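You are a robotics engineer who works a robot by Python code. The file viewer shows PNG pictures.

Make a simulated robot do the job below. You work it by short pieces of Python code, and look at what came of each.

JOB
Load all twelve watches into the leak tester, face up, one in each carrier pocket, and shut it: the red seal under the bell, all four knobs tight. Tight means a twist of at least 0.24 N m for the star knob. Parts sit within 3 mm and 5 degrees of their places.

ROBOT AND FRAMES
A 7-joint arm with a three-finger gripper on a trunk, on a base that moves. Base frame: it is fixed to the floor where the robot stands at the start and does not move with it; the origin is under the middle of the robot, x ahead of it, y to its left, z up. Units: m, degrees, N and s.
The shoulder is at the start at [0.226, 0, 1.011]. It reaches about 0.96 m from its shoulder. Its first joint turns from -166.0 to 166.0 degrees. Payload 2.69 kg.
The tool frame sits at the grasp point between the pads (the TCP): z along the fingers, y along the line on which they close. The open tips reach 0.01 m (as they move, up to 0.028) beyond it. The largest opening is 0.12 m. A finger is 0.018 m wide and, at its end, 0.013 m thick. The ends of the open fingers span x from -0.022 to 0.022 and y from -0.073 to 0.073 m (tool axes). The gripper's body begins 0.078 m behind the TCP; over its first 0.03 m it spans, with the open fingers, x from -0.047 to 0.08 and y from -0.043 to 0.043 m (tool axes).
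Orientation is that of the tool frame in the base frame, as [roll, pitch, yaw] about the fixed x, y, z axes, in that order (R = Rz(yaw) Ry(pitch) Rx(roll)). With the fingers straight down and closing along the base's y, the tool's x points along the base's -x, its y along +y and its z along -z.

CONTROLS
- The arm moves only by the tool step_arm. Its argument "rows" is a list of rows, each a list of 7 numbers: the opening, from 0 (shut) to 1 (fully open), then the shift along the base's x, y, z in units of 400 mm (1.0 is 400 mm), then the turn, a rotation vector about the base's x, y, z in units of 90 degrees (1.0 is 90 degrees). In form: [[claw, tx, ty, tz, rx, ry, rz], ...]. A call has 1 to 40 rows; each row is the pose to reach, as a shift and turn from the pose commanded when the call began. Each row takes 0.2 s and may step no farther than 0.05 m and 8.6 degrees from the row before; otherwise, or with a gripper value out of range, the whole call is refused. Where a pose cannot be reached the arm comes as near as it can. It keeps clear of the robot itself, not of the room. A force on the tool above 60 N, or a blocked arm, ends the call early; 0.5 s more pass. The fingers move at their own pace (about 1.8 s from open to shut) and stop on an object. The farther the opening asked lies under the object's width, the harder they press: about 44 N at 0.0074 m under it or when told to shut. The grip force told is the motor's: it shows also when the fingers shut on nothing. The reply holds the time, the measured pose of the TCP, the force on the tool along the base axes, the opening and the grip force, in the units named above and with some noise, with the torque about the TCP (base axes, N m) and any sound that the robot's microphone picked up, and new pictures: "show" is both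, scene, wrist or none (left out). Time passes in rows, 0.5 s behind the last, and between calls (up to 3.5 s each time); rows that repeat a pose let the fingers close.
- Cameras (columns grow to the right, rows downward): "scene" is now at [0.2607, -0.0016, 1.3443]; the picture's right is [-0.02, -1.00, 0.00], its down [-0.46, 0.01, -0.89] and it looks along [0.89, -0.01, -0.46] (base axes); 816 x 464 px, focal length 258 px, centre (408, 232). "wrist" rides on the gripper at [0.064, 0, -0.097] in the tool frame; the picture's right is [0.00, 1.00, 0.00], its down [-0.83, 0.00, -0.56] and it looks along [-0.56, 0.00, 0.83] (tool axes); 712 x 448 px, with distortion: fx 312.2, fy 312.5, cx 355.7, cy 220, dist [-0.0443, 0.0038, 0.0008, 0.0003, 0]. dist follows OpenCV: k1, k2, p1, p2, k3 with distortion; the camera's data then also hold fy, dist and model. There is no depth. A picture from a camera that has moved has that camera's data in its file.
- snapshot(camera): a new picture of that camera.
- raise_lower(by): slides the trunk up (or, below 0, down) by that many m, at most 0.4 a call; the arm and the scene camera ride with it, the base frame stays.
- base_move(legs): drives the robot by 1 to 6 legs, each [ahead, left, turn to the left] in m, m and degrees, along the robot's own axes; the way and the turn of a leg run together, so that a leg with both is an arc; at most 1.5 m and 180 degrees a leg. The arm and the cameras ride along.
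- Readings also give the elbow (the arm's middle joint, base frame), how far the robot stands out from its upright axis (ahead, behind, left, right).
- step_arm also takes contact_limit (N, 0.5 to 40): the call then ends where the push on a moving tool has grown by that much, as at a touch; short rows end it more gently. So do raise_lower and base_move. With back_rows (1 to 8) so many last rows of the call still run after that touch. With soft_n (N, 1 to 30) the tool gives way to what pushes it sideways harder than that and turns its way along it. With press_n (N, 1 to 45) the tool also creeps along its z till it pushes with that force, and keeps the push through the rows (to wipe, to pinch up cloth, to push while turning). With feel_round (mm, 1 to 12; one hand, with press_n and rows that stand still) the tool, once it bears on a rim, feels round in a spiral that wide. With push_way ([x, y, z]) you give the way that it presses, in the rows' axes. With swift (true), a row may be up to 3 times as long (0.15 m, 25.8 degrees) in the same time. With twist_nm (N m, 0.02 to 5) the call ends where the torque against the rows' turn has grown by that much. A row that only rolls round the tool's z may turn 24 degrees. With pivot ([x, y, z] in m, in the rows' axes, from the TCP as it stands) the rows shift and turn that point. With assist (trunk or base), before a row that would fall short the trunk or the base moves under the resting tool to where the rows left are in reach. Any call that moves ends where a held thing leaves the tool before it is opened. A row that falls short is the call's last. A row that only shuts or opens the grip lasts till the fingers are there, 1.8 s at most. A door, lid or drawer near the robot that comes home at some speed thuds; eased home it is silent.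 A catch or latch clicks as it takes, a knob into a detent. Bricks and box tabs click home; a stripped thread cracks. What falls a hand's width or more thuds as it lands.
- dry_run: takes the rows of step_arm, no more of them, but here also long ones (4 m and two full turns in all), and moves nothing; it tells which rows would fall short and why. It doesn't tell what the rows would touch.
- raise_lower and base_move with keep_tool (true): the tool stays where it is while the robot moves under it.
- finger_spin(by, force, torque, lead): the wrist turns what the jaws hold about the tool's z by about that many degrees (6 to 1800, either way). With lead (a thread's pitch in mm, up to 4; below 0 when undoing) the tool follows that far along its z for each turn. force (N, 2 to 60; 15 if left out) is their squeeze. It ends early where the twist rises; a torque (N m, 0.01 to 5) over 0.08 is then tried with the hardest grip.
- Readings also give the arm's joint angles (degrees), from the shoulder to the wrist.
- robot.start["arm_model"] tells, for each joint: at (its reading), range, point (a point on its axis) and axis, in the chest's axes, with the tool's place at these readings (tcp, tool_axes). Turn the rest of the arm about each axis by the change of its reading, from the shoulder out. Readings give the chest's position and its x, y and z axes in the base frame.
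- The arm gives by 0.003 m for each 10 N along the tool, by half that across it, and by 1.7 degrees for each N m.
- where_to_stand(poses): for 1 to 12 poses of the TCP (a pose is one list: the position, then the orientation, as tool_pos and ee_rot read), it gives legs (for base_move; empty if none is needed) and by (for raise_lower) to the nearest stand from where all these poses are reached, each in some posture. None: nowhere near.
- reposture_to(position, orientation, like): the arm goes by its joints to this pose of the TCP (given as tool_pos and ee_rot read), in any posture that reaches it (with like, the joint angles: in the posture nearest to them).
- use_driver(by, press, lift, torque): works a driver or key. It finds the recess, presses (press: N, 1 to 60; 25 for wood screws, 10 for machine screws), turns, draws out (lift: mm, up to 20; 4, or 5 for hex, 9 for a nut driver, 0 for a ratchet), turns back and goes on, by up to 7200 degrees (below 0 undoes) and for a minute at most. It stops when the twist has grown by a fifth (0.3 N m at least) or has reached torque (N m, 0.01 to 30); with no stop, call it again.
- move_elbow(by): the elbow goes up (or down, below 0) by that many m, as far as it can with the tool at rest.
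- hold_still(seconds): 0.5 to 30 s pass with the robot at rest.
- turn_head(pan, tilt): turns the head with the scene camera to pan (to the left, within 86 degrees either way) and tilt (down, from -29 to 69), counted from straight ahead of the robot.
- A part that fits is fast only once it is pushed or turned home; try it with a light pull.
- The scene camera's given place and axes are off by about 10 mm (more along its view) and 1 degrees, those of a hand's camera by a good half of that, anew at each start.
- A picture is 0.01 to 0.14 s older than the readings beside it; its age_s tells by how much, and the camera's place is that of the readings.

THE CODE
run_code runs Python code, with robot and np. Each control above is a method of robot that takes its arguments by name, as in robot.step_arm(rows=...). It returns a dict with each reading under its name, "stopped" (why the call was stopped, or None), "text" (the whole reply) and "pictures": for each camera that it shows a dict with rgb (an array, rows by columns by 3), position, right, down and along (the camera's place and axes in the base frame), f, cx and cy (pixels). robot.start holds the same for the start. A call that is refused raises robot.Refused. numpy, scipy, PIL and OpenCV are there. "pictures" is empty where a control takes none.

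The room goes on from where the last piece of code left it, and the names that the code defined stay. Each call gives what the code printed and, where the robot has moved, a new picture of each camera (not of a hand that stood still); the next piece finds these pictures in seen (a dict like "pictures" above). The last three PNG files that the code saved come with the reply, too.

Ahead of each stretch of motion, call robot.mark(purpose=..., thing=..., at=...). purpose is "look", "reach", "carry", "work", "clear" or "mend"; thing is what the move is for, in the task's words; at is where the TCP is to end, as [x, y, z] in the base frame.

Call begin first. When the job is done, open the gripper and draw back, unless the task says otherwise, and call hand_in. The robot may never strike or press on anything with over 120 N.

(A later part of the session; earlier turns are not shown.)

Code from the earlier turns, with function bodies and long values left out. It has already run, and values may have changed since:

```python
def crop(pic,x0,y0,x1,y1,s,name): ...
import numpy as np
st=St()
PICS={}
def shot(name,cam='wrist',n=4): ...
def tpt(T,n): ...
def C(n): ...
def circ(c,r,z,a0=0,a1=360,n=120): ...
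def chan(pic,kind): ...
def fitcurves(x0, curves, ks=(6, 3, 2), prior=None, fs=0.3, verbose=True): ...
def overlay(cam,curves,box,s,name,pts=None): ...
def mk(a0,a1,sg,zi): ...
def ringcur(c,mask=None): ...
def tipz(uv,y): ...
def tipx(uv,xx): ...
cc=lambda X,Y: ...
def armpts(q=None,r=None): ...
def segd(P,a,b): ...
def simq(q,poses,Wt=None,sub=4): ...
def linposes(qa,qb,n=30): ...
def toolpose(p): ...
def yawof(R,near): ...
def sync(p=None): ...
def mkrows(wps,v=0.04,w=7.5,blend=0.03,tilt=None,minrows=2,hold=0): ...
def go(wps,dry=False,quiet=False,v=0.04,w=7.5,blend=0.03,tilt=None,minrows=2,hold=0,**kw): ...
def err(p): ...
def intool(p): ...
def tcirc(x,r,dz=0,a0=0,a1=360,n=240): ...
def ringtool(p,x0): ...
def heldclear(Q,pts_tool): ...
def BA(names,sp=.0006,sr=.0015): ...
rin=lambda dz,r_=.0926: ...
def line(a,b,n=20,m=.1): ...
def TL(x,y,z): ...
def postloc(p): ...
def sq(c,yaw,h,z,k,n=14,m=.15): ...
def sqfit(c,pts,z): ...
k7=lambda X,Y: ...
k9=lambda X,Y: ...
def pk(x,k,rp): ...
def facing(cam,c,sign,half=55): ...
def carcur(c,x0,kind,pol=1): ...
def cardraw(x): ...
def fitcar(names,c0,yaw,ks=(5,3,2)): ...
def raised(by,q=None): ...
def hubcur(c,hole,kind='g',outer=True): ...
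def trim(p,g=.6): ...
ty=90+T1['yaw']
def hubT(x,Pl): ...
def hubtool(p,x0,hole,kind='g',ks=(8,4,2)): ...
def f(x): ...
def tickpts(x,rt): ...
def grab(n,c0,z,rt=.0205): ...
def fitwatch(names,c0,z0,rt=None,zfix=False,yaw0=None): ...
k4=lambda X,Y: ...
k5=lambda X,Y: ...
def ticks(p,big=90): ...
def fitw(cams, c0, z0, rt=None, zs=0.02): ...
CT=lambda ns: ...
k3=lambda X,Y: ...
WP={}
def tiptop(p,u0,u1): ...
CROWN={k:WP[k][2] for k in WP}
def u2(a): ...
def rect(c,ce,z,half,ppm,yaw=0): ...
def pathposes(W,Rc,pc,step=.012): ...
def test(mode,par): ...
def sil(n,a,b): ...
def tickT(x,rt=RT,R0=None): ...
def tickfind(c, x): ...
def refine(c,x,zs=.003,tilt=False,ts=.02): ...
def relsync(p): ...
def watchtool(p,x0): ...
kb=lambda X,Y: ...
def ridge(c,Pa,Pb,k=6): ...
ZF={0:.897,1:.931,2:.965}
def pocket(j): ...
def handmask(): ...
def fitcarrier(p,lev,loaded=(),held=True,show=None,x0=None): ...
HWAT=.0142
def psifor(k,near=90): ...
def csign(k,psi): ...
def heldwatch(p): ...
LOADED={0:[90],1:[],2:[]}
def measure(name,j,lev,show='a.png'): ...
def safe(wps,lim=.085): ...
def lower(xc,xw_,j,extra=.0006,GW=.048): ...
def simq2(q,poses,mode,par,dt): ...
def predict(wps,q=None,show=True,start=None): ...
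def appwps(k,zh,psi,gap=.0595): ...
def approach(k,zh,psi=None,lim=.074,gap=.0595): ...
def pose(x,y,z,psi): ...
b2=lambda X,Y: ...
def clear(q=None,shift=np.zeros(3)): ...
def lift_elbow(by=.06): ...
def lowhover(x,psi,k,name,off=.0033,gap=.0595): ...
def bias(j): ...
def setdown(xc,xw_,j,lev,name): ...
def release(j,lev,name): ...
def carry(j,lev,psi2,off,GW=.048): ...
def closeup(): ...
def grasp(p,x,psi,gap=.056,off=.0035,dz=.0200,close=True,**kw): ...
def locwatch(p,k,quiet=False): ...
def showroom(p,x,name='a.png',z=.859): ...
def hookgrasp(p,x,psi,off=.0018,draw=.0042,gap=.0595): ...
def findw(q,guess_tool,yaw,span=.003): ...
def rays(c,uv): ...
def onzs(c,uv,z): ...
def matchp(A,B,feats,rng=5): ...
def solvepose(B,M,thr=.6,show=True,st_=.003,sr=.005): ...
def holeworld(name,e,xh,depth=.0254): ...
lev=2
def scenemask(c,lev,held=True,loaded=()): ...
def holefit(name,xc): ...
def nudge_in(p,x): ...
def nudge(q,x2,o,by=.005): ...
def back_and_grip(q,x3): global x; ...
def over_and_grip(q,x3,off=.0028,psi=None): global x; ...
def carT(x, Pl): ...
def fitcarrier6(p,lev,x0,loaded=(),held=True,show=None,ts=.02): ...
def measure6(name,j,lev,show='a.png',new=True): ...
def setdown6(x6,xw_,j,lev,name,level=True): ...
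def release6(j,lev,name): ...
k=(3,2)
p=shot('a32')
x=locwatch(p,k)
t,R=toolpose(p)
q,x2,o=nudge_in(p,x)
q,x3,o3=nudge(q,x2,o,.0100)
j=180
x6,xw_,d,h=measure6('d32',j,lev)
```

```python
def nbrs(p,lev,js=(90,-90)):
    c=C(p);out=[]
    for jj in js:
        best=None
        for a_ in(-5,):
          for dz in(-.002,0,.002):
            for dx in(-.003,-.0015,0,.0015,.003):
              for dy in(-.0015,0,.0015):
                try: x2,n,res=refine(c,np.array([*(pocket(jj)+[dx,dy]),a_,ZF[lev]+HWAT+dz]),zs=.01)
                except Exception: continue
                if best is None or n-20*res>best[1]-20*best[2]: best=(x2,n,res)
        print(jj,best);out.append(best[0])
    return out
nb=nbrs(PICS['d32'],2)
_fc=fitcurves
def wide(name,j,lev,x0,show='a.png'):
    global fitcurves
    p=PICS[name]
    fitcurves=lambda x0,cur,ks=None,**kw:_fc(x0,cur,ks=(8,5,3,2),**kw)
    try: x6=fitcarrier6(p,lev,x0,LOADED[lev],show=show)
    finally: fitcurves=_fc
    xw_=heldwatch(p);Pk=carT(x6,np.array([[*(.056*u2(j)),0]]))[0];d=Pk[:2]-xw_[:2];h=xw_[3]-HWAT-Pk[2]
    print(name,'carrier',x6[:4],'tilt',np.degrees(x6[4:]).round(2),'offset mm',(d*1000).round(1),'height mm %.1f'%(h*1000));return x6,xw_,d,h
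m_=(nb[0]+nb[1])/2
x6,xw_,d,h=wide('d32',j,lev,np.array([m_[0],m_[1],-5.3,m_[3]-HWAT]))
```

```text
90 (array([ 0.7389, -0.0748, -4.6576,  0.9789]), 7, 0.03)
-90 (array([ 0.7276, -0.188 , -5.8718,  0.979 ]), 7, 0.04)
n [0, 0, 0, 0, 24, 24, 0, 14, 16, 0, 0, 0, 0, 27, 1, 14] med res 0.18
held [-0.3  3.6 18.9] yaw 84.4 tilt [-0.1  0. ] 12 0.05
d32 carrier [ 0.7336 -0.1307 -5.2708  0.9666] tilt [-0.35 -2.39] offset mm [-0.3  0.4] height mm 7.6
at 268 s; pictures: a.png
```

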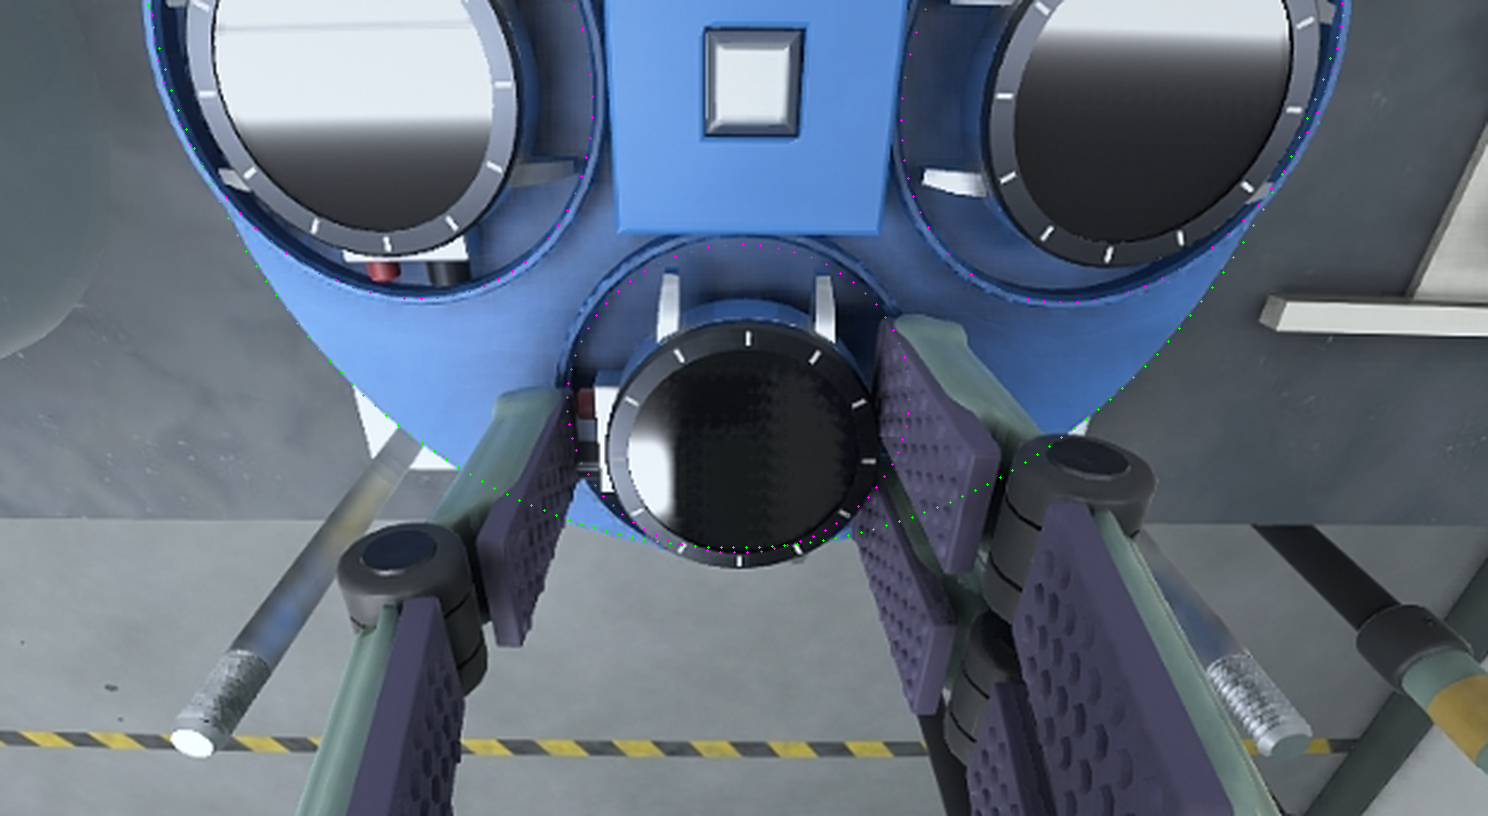

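```python
p=PICS['d32'];c=C(p)
crop(p,290,0,460,140,8,'b.png')
xt=np.array([.7341,-.1323,-5.3,.9652,0,np.radians(.45)])
O=[0,0]
overlay(c,[carT(xt,circ(O,.0905,0,n=200)),np.concatenate([carT(xt,circ(.056*u2(90*k_),.0326,.0042,n=70)) for k_ in range(4)]+[carT(xt,sq(O,0,h_,.022,k_)) for k_ in range(4) for h_ in(.00635,.019)])],(60,0,680,340),2.4,'a.png')
```

```text
at 268 s; pictures: b.png, a.png
```

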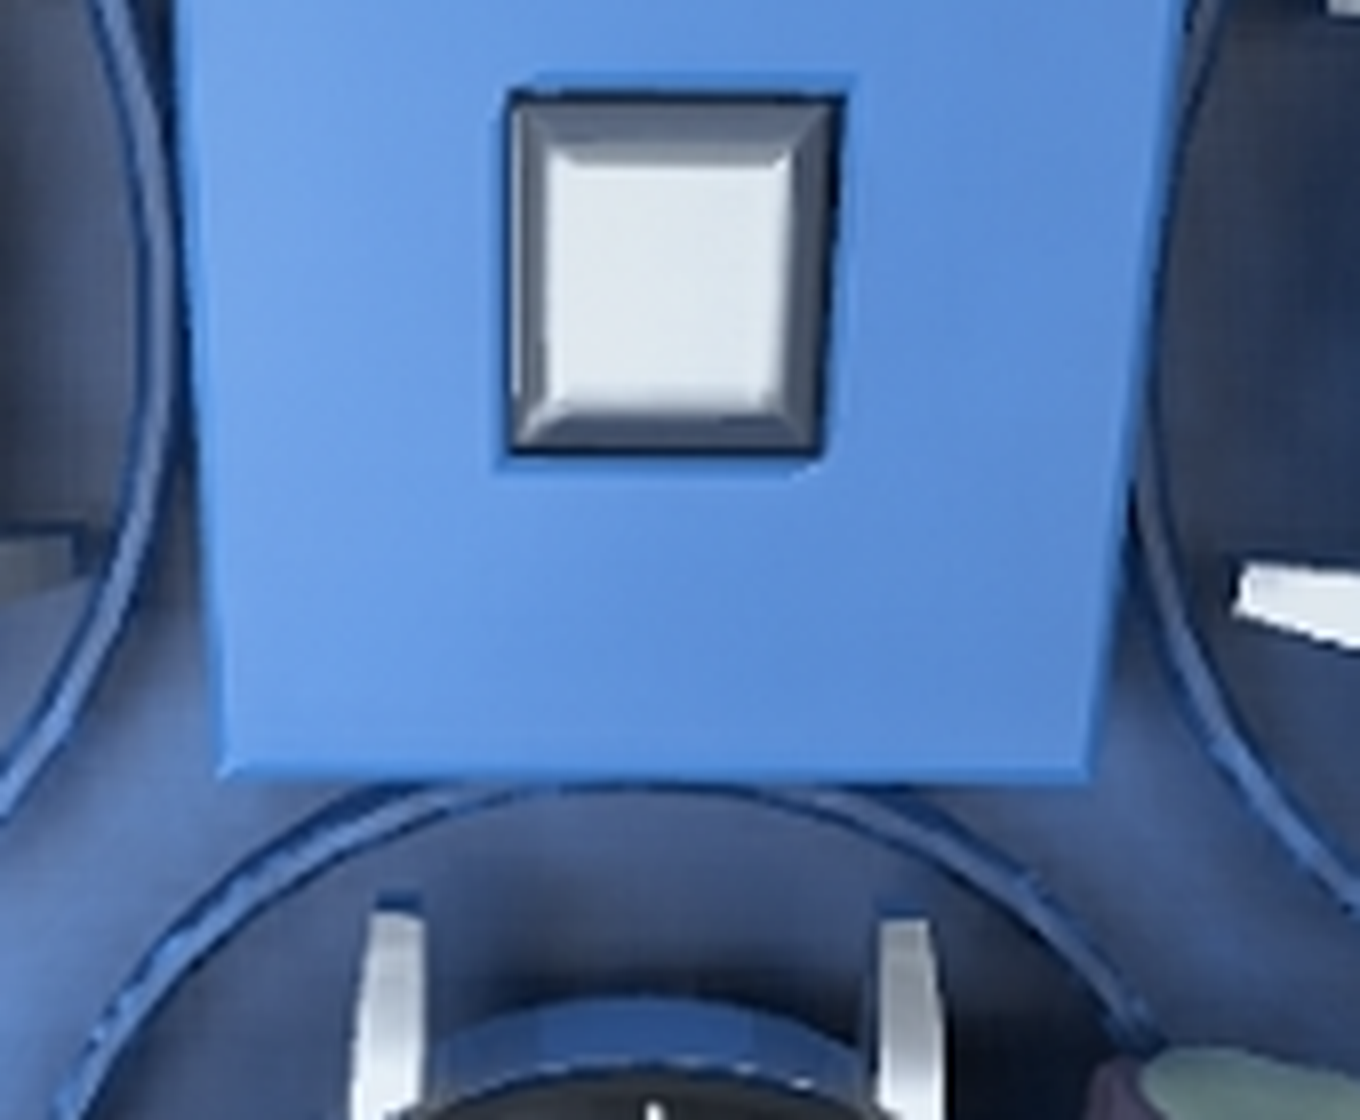

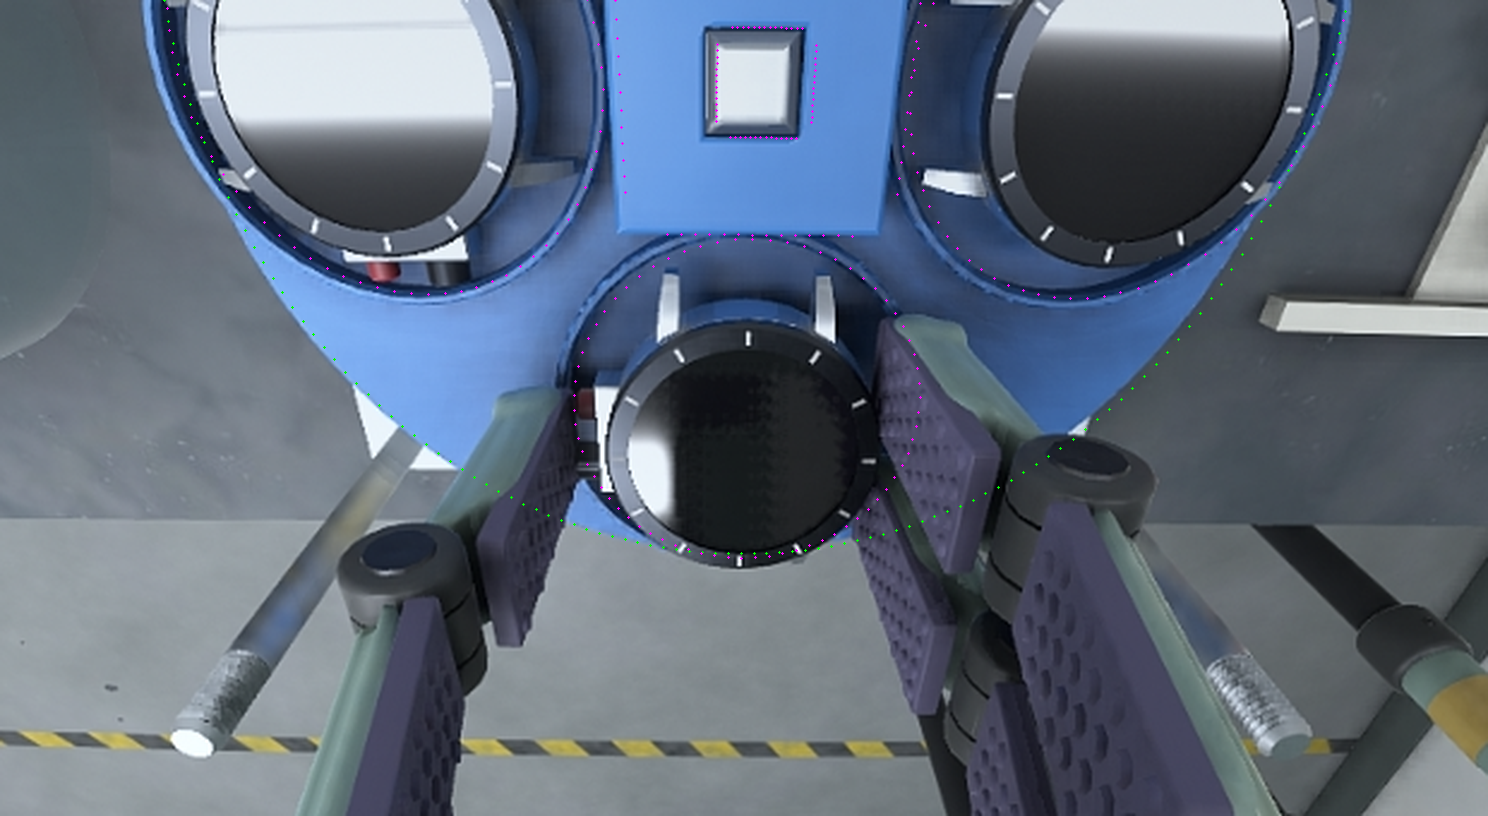

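```python
def fitnear(p,x0,show='a.png',ks=(4,3,2)):
    c=C(p);m=scenemask(c,2,True,LOADED[2]);A=c['rgb'].astype(float);Io=A[...,2]-A[...,0];Ig=A.mean(2);O=[0,0];cur=[]
    for k in range(4):
        a0=90*k+18;cur.append((c,Io,lambda x,a0=a0:(carT(x,circ(O,x[6],0,a0,a0+54,40)),carT(x,circ(O,x[6]-.001,0,a0,a0+54,40))),1,12,m))
        cur.append((c,Io,lambda x,k=k:(carT(x,sq(O,0,.0063,.022,k)),carT(x,sq(O,0,.0073,.022,k))),1,10))
        if k!=0: cur.append((c,A[...,2],lambda x,k=k:(carT(x,sq(O,0,.019,.0216,k)),carT(x,sq(O,0,.018,.0216,k))),1,10))
    for a0,a1 in[(20,55),(-55,-20)]:
        cur.append((c,Ig,lambda x,a0=a0,a1=a1:(carT(x,circ([-.056,0],.0326,.0042,a0,a1,20)),carT(x,circ([-.056,0],.0336,.0042,a0,a1,20))),1,8))
    x=fitcurves(np.r_[x0[:6],.0898],cur,ks=ks,prior=lambda x:np.array([(x[3]-x0[3])/.001,x[4]/.005,(x[5]-.005)/.006,(x[6]-.09)/.0004]))
    if show: overlay(c,[carT(x,circ(O,x[6],0,n=200)),np.concatenate([carT(x,circ(.056*u2(90*k_),.0326,.0042,n=70)) for k_ in range(4)]+[carT(x,sq(O,0,h_,.022,k_)) for k_ in range(4) for h_ in(.00635,.019)])],(60,0,680,340),2.4,show)
    xw_=heldwatch(p);Pk=carT(x,np.array([[-.056,0,0]]))[0];d=Pk[:2]-xw_[:2];h=xw_[3]-HWAT-Pk[2]
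    print('carrier',x[:4],'tilt',np.degrees(x[4:6]).round(2),'R',x[6].round(4),'offset mm',(d*1000).round(1),'height mm %.1f'%(h*1000));return x,xw_,d,h
x7,xw_,d,h=fitnear(p,np.array([.7341,-.1308,-5.3,.9648,0,.008]))
```

```text
n [0, 14, 25, 14, 11, 16, 14, 13, 0, 14, 11, 20, 19] med res 0.18
held [-0.3  3.6 18.9] yaw 84.4 tilt [-0.1  0. ] 12 0.05
carrier [ 0.7349 -0.1308 -5.6513  0.9658] tilt [-0.16 -1.23] R 0.091 offset mm [1.  0.6] height mm 7.3
at 268 s; pictures: a.png
```

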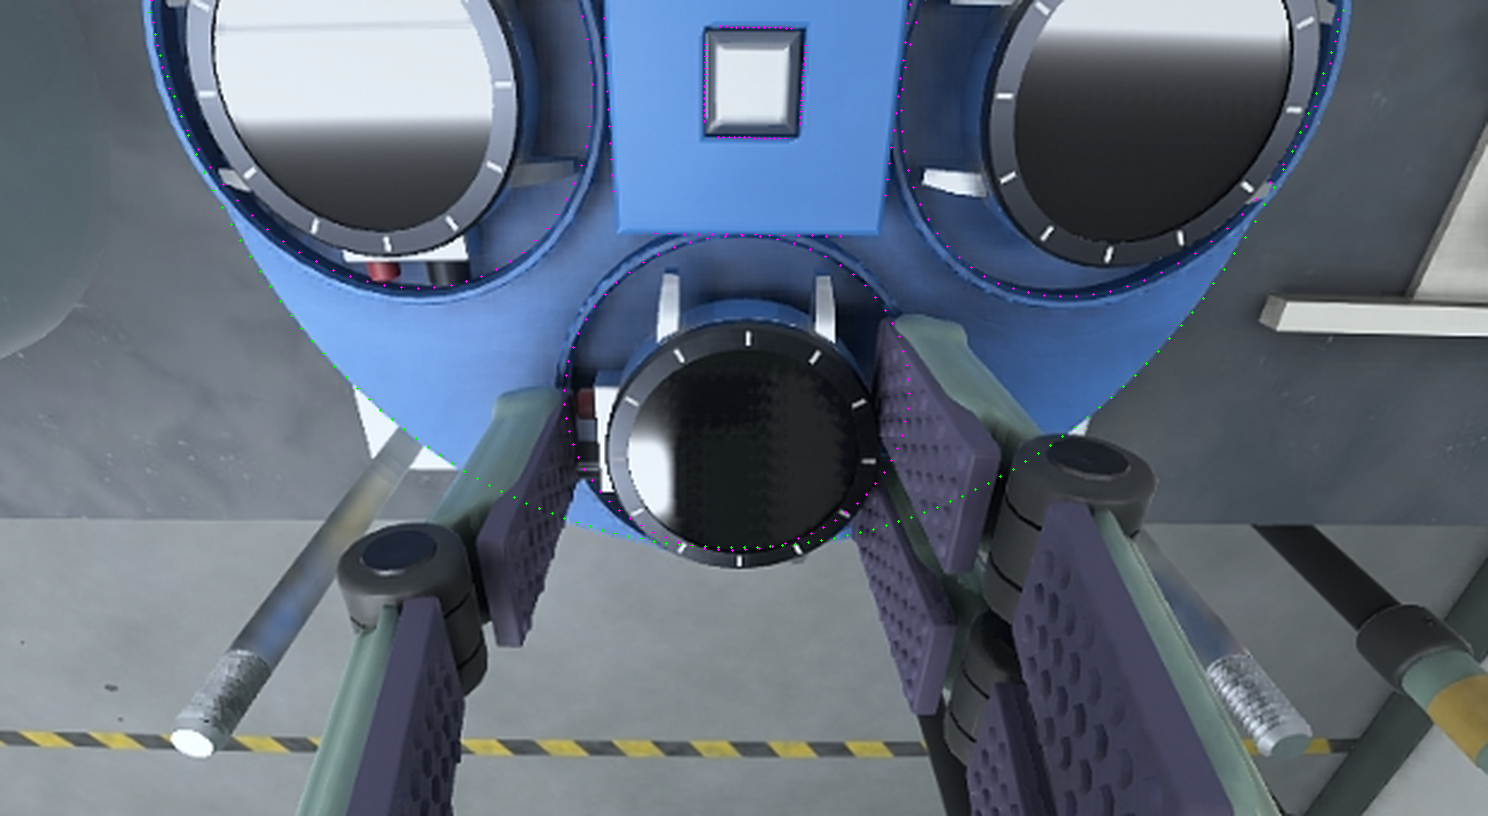

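```python
a=st.cp+[.0006,.0005,-.003]
r=go([[*a,st.cyaw,.048]],v=.004,minrows=2,quiet=True)
p=shot('e132');nb=nbrs(p,2);m_=(nb[0]+nb[1])/2
x7,xw_,d,h=fitnear(p,np.array([m_[0]+.0010,m_[1]+.0006,-5.3,m_[3]-HWAT,0,.004]))
dn=m_[:2]+[.00085,.0006]+.056*u2(174.6)-xw_[:2];hn=xw_[3]-m_[3];print('by neighbours',dn*1000,hn*1000)
```

```text
90 (array([ 0.7383, -0.0747, -4.8634,  0.9811]), 7, 0.08)
-90 (array([ 0.727 , -0.1876, -5.8073,  0.9807]), 7, 0.05)
n [0, 14, 25, 14, 11, 16, 14, 11, 0, 14, 11, 20, 17] med res 0.25
held [-0.3  3.6 18.9] yaw 84.4 tilt [0. 0.] 12 0.04
carrier [ 0.7343 -0.1304 -5.642   0.9675] tilt [-0.12 -1.19] R 0.091 offset mm [0.7 0.1] height mm 4.7
by neighbours [-0.05   -0.3282] 4.365742539079953
at 269 s; pictures: scene, wrist, a.png
```

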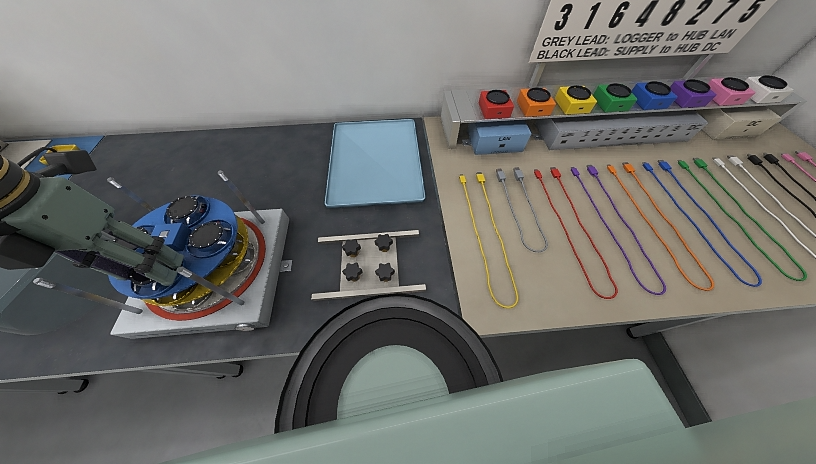

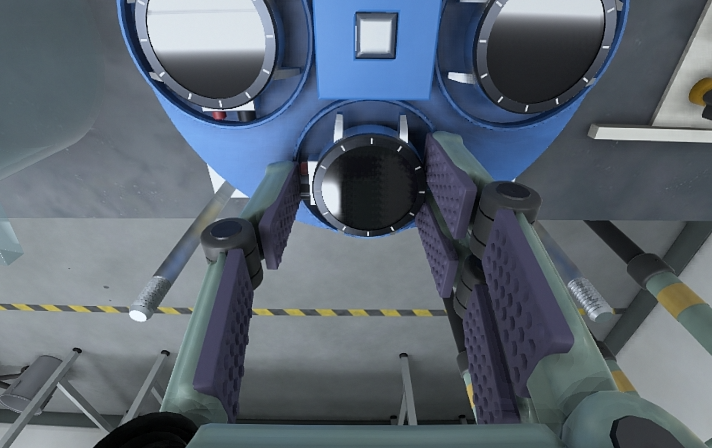

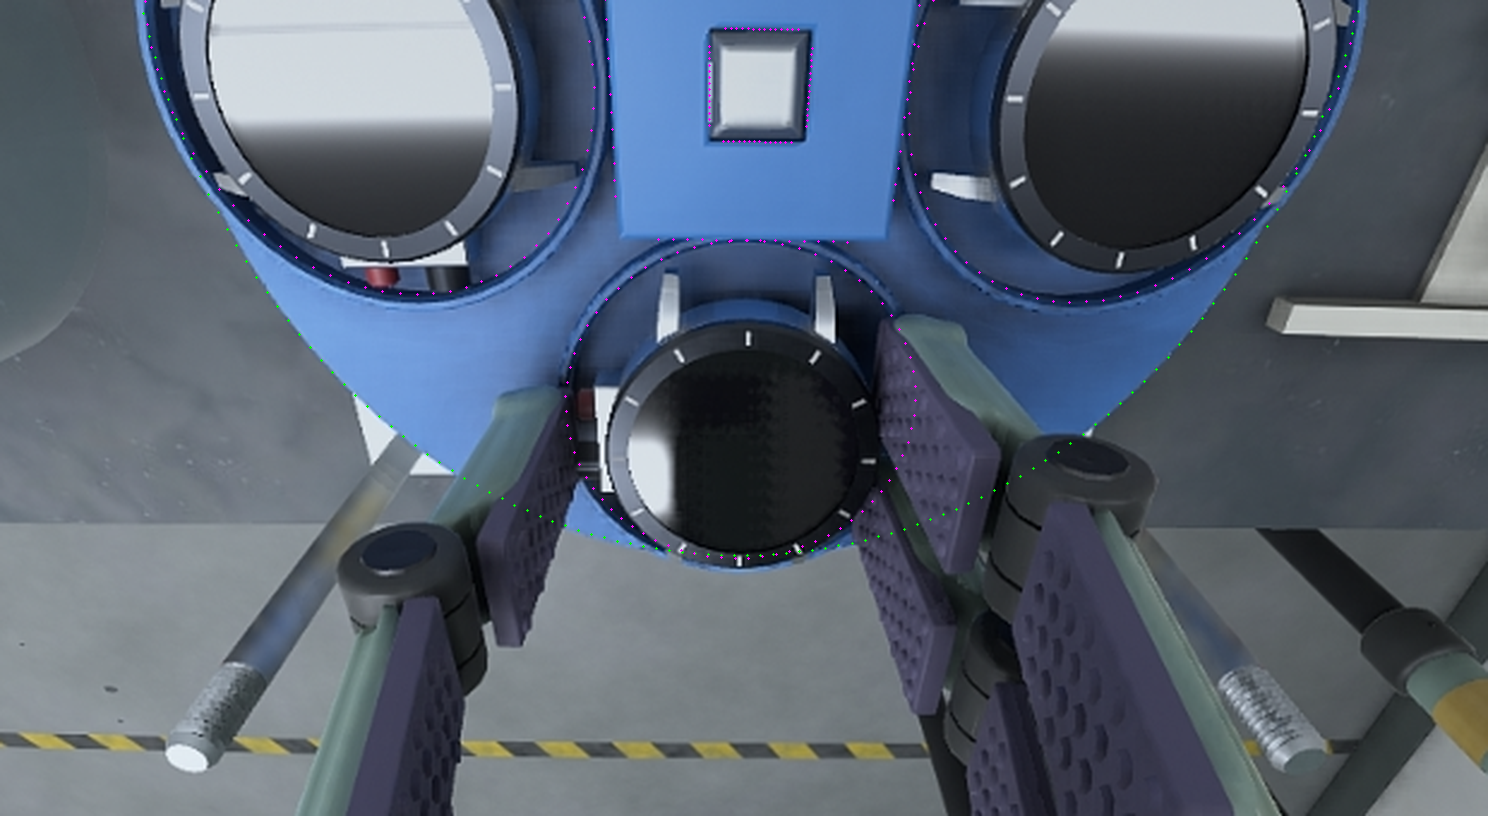

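```python
a=st.cp+[.0002,-.0001,-.0044]
r=go([[*a,st.cyaw,.048]],v=.002,hold=2)
p=shot('e32');nb=nbrs(p,2);m_=(nb[0]+nb[1])/2
x7,xw_,d,h=fitnear(p,np.array([m_[0]+.0010,m_[1]+.0006,-5.3,m_[3]-HWAT,0,.0]))
dn=m_[:2]+[.00085,.0006]+.056*u2(174.6)-xw_[:2];hn=xw_[3]-m_[3];print('by neighbours',dn*1000,hn*1000)
assert hn<.0011 and r['mean force'][2]<2.5 and np.linalg.norm(dn)<.0016
robot.mark(purpose='clear',thing='watch',at=[st.cp[0],st.cp[1],1.07])
r=go([[*st.cp,st.cyaw,.0595]],minrows=1,quiet=True)
p=shot('f32');nb=nbrs(p,2);m_=(nb[0]+nb[1])/2
x7,xw_,d,h=fitnear(p,np.array([m_[0]+.0010,m_[1]+.0006,-5.3,m_[3]-HWAT,0,.0]));print((xw_[3]-m_[3])*1000)
```

```text
t 270.1 pos [0.6794, -0.1213, 0.9984] rot [-180.0, -0.1, -5.4] yaw 174.6 F [-2.1, 0.7, 0.9] T [-0.02, -0.02, 0.01] gap 0.0525 gf 20.8 
  q [-118.0, 105.2, 67.0, 116.7, 65.6, 102.5, 1.3] elbow [0.3295, -0.1315, 1.1408] stopped None
  extra {'mean force': [-0.31, 0.32, 1.52], "joints allow a turn about the tool's z of": [170.0, -20.0]}
90 (array([ 0.7376, -0.0745, -4.7655,  0.9795]), 7, 0.06)
-90 (array([ 0.7262, -0.1878, -5.9284,  0.9792]), 8, 0.08)
n [0, 14, 25, 14, 11, 15, 14, 13, 0, 14, 11, 20, 20] med res 0.20
held [-0.3  3.6 18.9] yaw 84.4 tilt [-0.  -0.1] 12 0.06
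carrier [ 0.7336 -0.1304 -5.7312  0.9661] tilt [ 0.04 -1.41] R 0.0909 offset mm [-0.1  0. ] height mm 1.5
by neighbours [-0.9965 -0.4251] 1.1090393435022605
Traceback (most recent call last):
  File "code158", line 6, in <module>
    assert hn<.0011 and r['mean force'][2]<2.5 and np.linalg.norm(dn)<.0016
           ^^^^^^^^^^^^^^^^^^^^^^^^^^^^^^^^^^^^^^^^^^^^^^^^^^^^^^^^^^^^^^^^
AssertionError
at 270 s; pictures: scene, wrist, a.png
```

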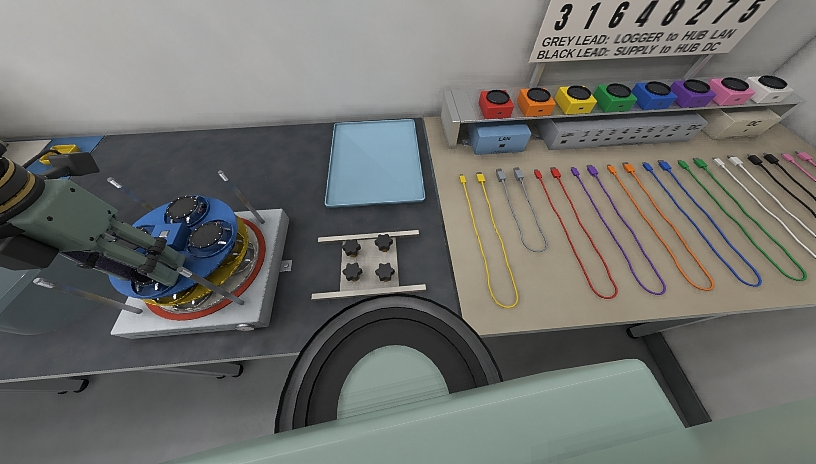

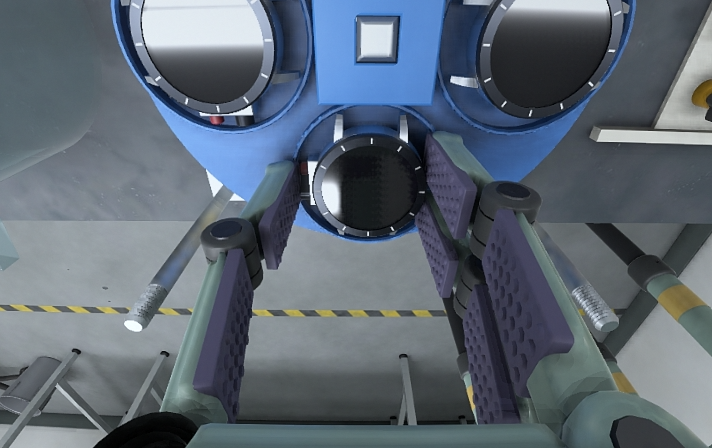

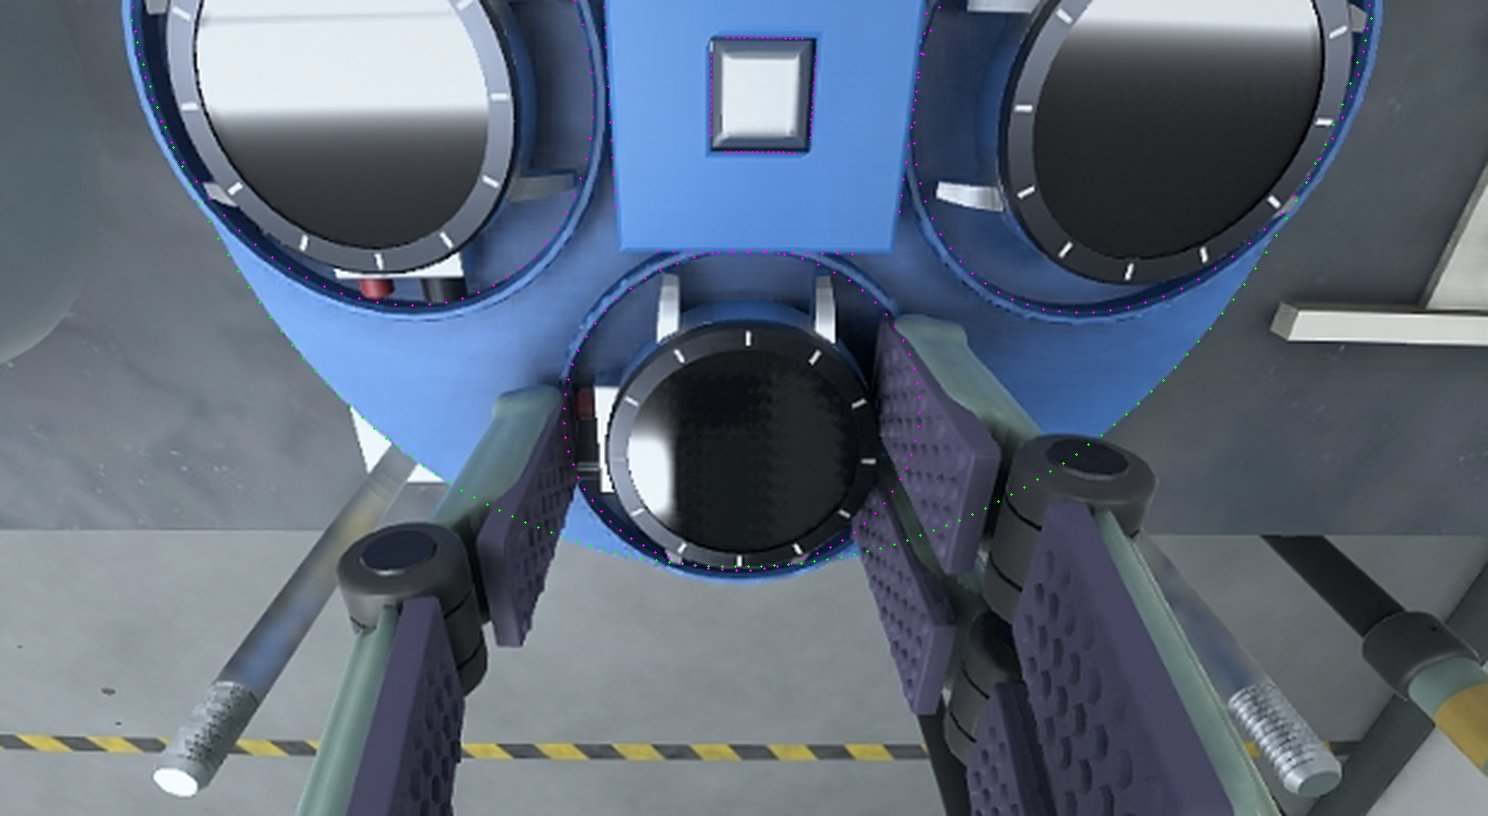

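```python
robot.mark(purpose='carry',thing='watch',at=list(st.cp+[-.0008,0,-.0006]))
r=go([[*(st.cp+[-.0008,-.0001,0]),st.cyaw,.048],[*(st.cp+[-.0008,-.0001,-.0005]),st.cyaw,.048]],v=.001,blend=.0002,hold=2)
p=shot('e32b');nb=nbrs(p,2);m_=(nb[0]+nb[1])/2
x7,xw_,d,h=fitnear(p,np.array([m_[0]+.0010,m_[1]+.0006,-5.3,m_[3]-HWAT,0,.0]))
dn=m_[:2]+[.00085,.0006]+.056*u2(174.6)-xw_[:2];hn=xw_[3]-m_[3];print('by neighbours',dn*1000,hn*1000)
crop(p,260,80,470,260,5.5,'b.png')
```

```text
t 271.2 pos [0.6773, -0.1226, 0.9994] rot [-180.0, -0.2, -5.4] yaw 174.6 F [0.9, 0.1, 1.1] T [-0.04, -0.05, 0.02] gap 0.0525 gf 20.0 
  q [-118.2, 105.1, 66.9, 116.9, 65.5, 102.5, 1.3] elbow [0.3273, -0.1293, 1.1409] stopped None
  extra {'mean force': [0.68, -0.47, 1.04], "joints allow a turn about the tool's z of": [170.0, -20.0]}
90 (array([ 0.7374, -0.075 , -4.2991,  0.9808]), 7, 0.08)
-90 (array([ 0.7265, -0.1883, -5.5809,  0.9801]), 7, 0.05)
n [0, 14, 25, 14, 11, 16, 14, 13, 0, 14, 11, 20, 20] med res 0.19
held [-0.3  3.6 18.9] yaw 84.4 tilt [-0.  -0.2] 12 0.05
carrier [ 0.7342 -0.1308 -4.8903  0.9683] tilt [-0.11 -2.63] R 0.0911 offset mm [ 1.3 -0. ] height mm 1.5
by neighbours [-0.1085  0.2647] 0.8834382269558017
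at 271 s; pictures: scene, wrist, a.png, b.png
```

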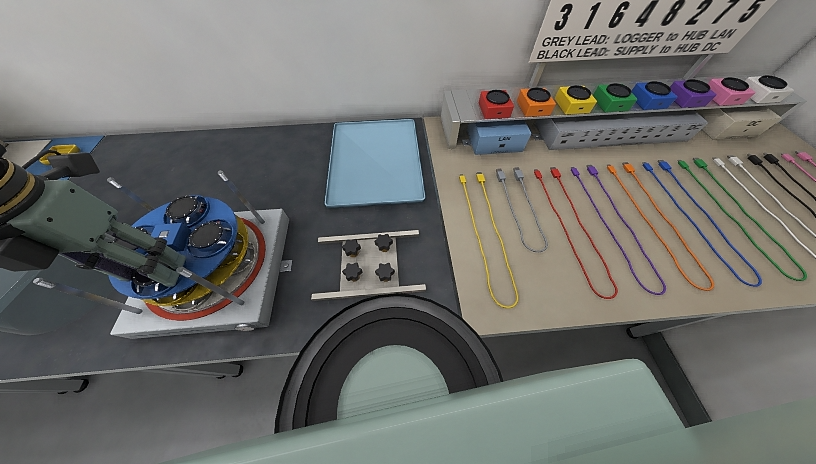

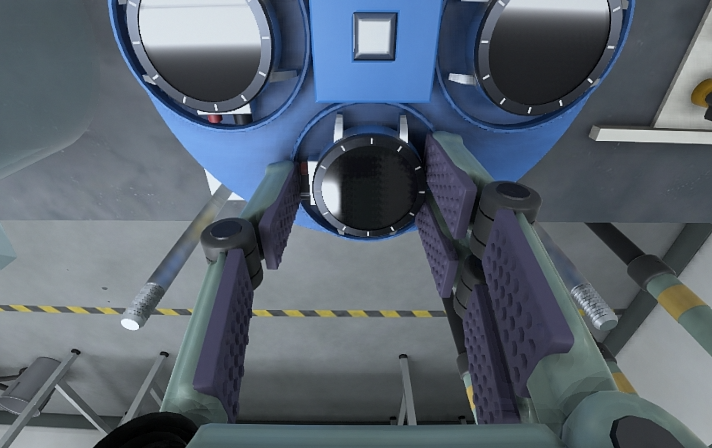

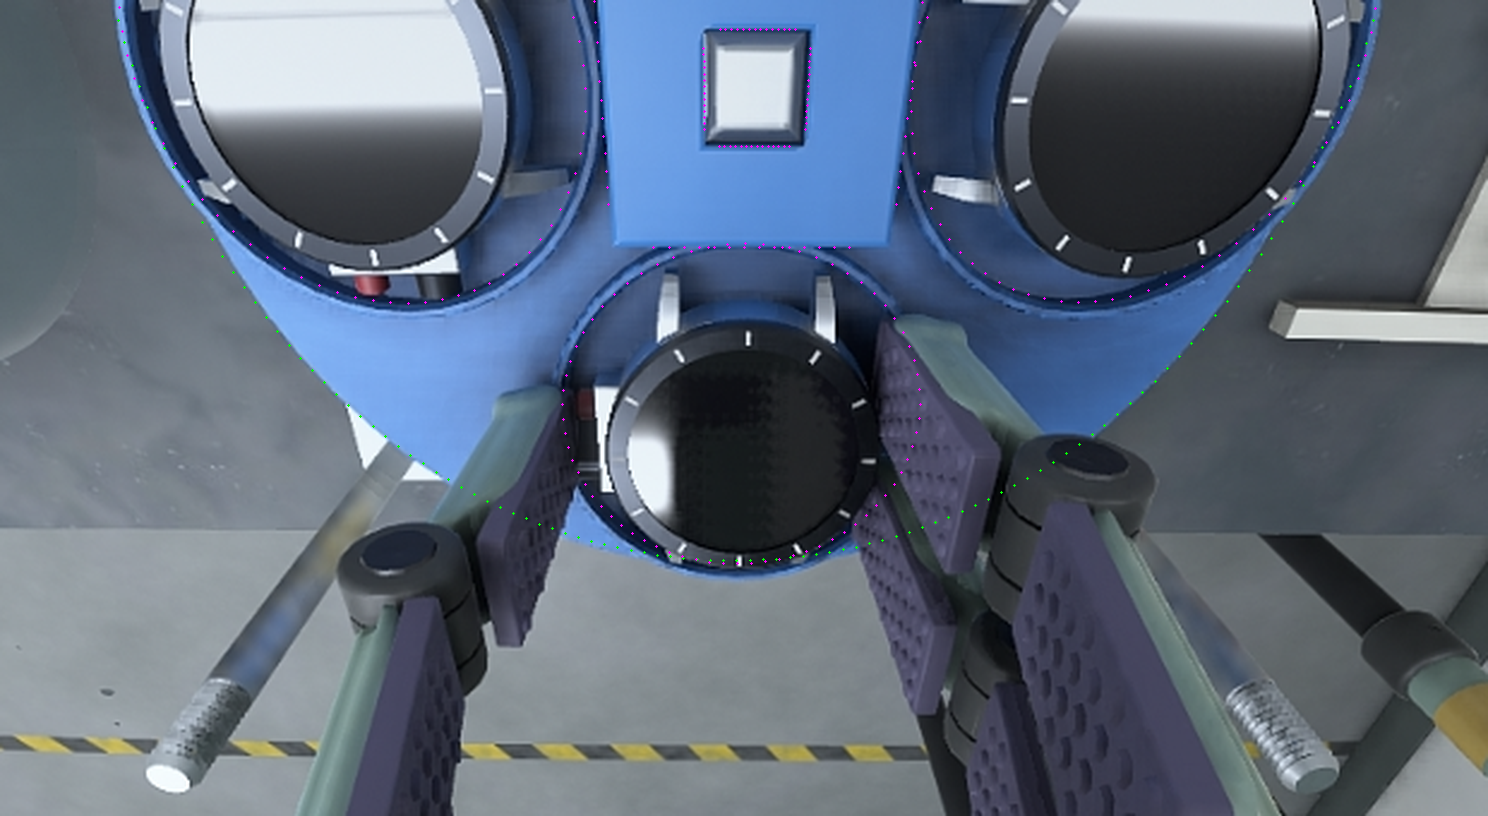

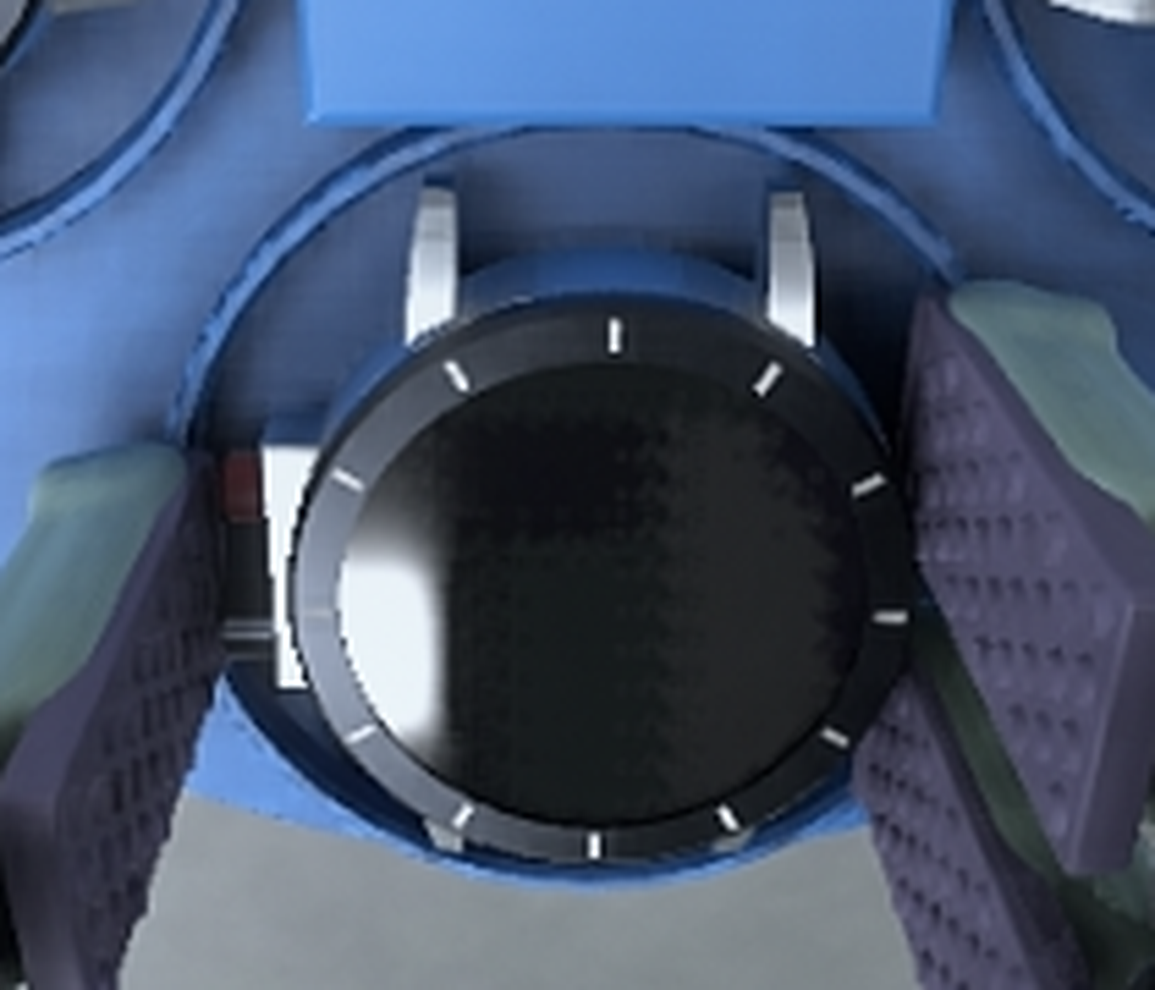

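```python
robot.mark(purpose='clear',thing='watch',at=[st.cp[0],st.cp[1],1.07])
r=go([[*st.cp,st.cyaw,.0595]],minrows=1)
p=shot('f32');nb=nbrs(p,2);m_=(nb[0]+nb[1])/2
x7,xw_,d,h=fitnear(p,np.array([m_[0]+.0010,m_[1]+.0006,-5.3,m_[3]-HWAT,0,.0]))
dn=m_[:2]+[.00085,.0006]+.056*u2(174.6)-xw_[:2];hn=xw_[3]-m_[3];print('by neighbours',dn*1000,hn*1000)
crop(p,260,80,470,260,5.5,'b.png')
for n_ in nb: print(np.degrees(refine(C(p),n_,tilt=True,ts=.1)[0][4:]))
```

```text
t 271.8 pos [0.6773, -0.1228, 0.9992] rot [179.9, -0.1, -5.4] yaw 174.6 F [0.5, -0.3, 1.8] T [-0.02, 0.05, 0.0] gap 0.0595 gf 0.1 
  q [-118.2, 105.0, 67.0, 116.9, 65.6, 102.5, 1.3] elbow [0.3273, -0.1293, 1.1409] stopped None
  extra {'mean force': [0.41, -0.13, 1.26], "joints allow a turn about the tool's z of": [170.0, -20.0]}
90 (array([ 0.7365, -0.0744, -4.1575,  0.9803]), 7, 0.02)
-90 (array([ 0.7261, -0.1877, -5.3387,  0.9802]), 7, 0.05)
n [0, 14, 26, 14, 11, 16, 14, 13, 0, 14, 11, 20, 20] med res 0.20
held [-0.5  3.6 19.5] yaw 84.7 tilt [-0.  -0.5] 12 0.04
carrier [ 0.7334 -0.1304 -4.6515  0.9673] tilt [-0.17 -2.41] R 0.0914 offset mm [ 1.4 -0.4] height mm 0.7
by neighbours [0.2234 0.273 ] -0.395445038389175
[0.2685 0.1499]
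[-0.2761 -0.3868]
at 272 s; pictures: scene, wrist, a.png, b.png
```

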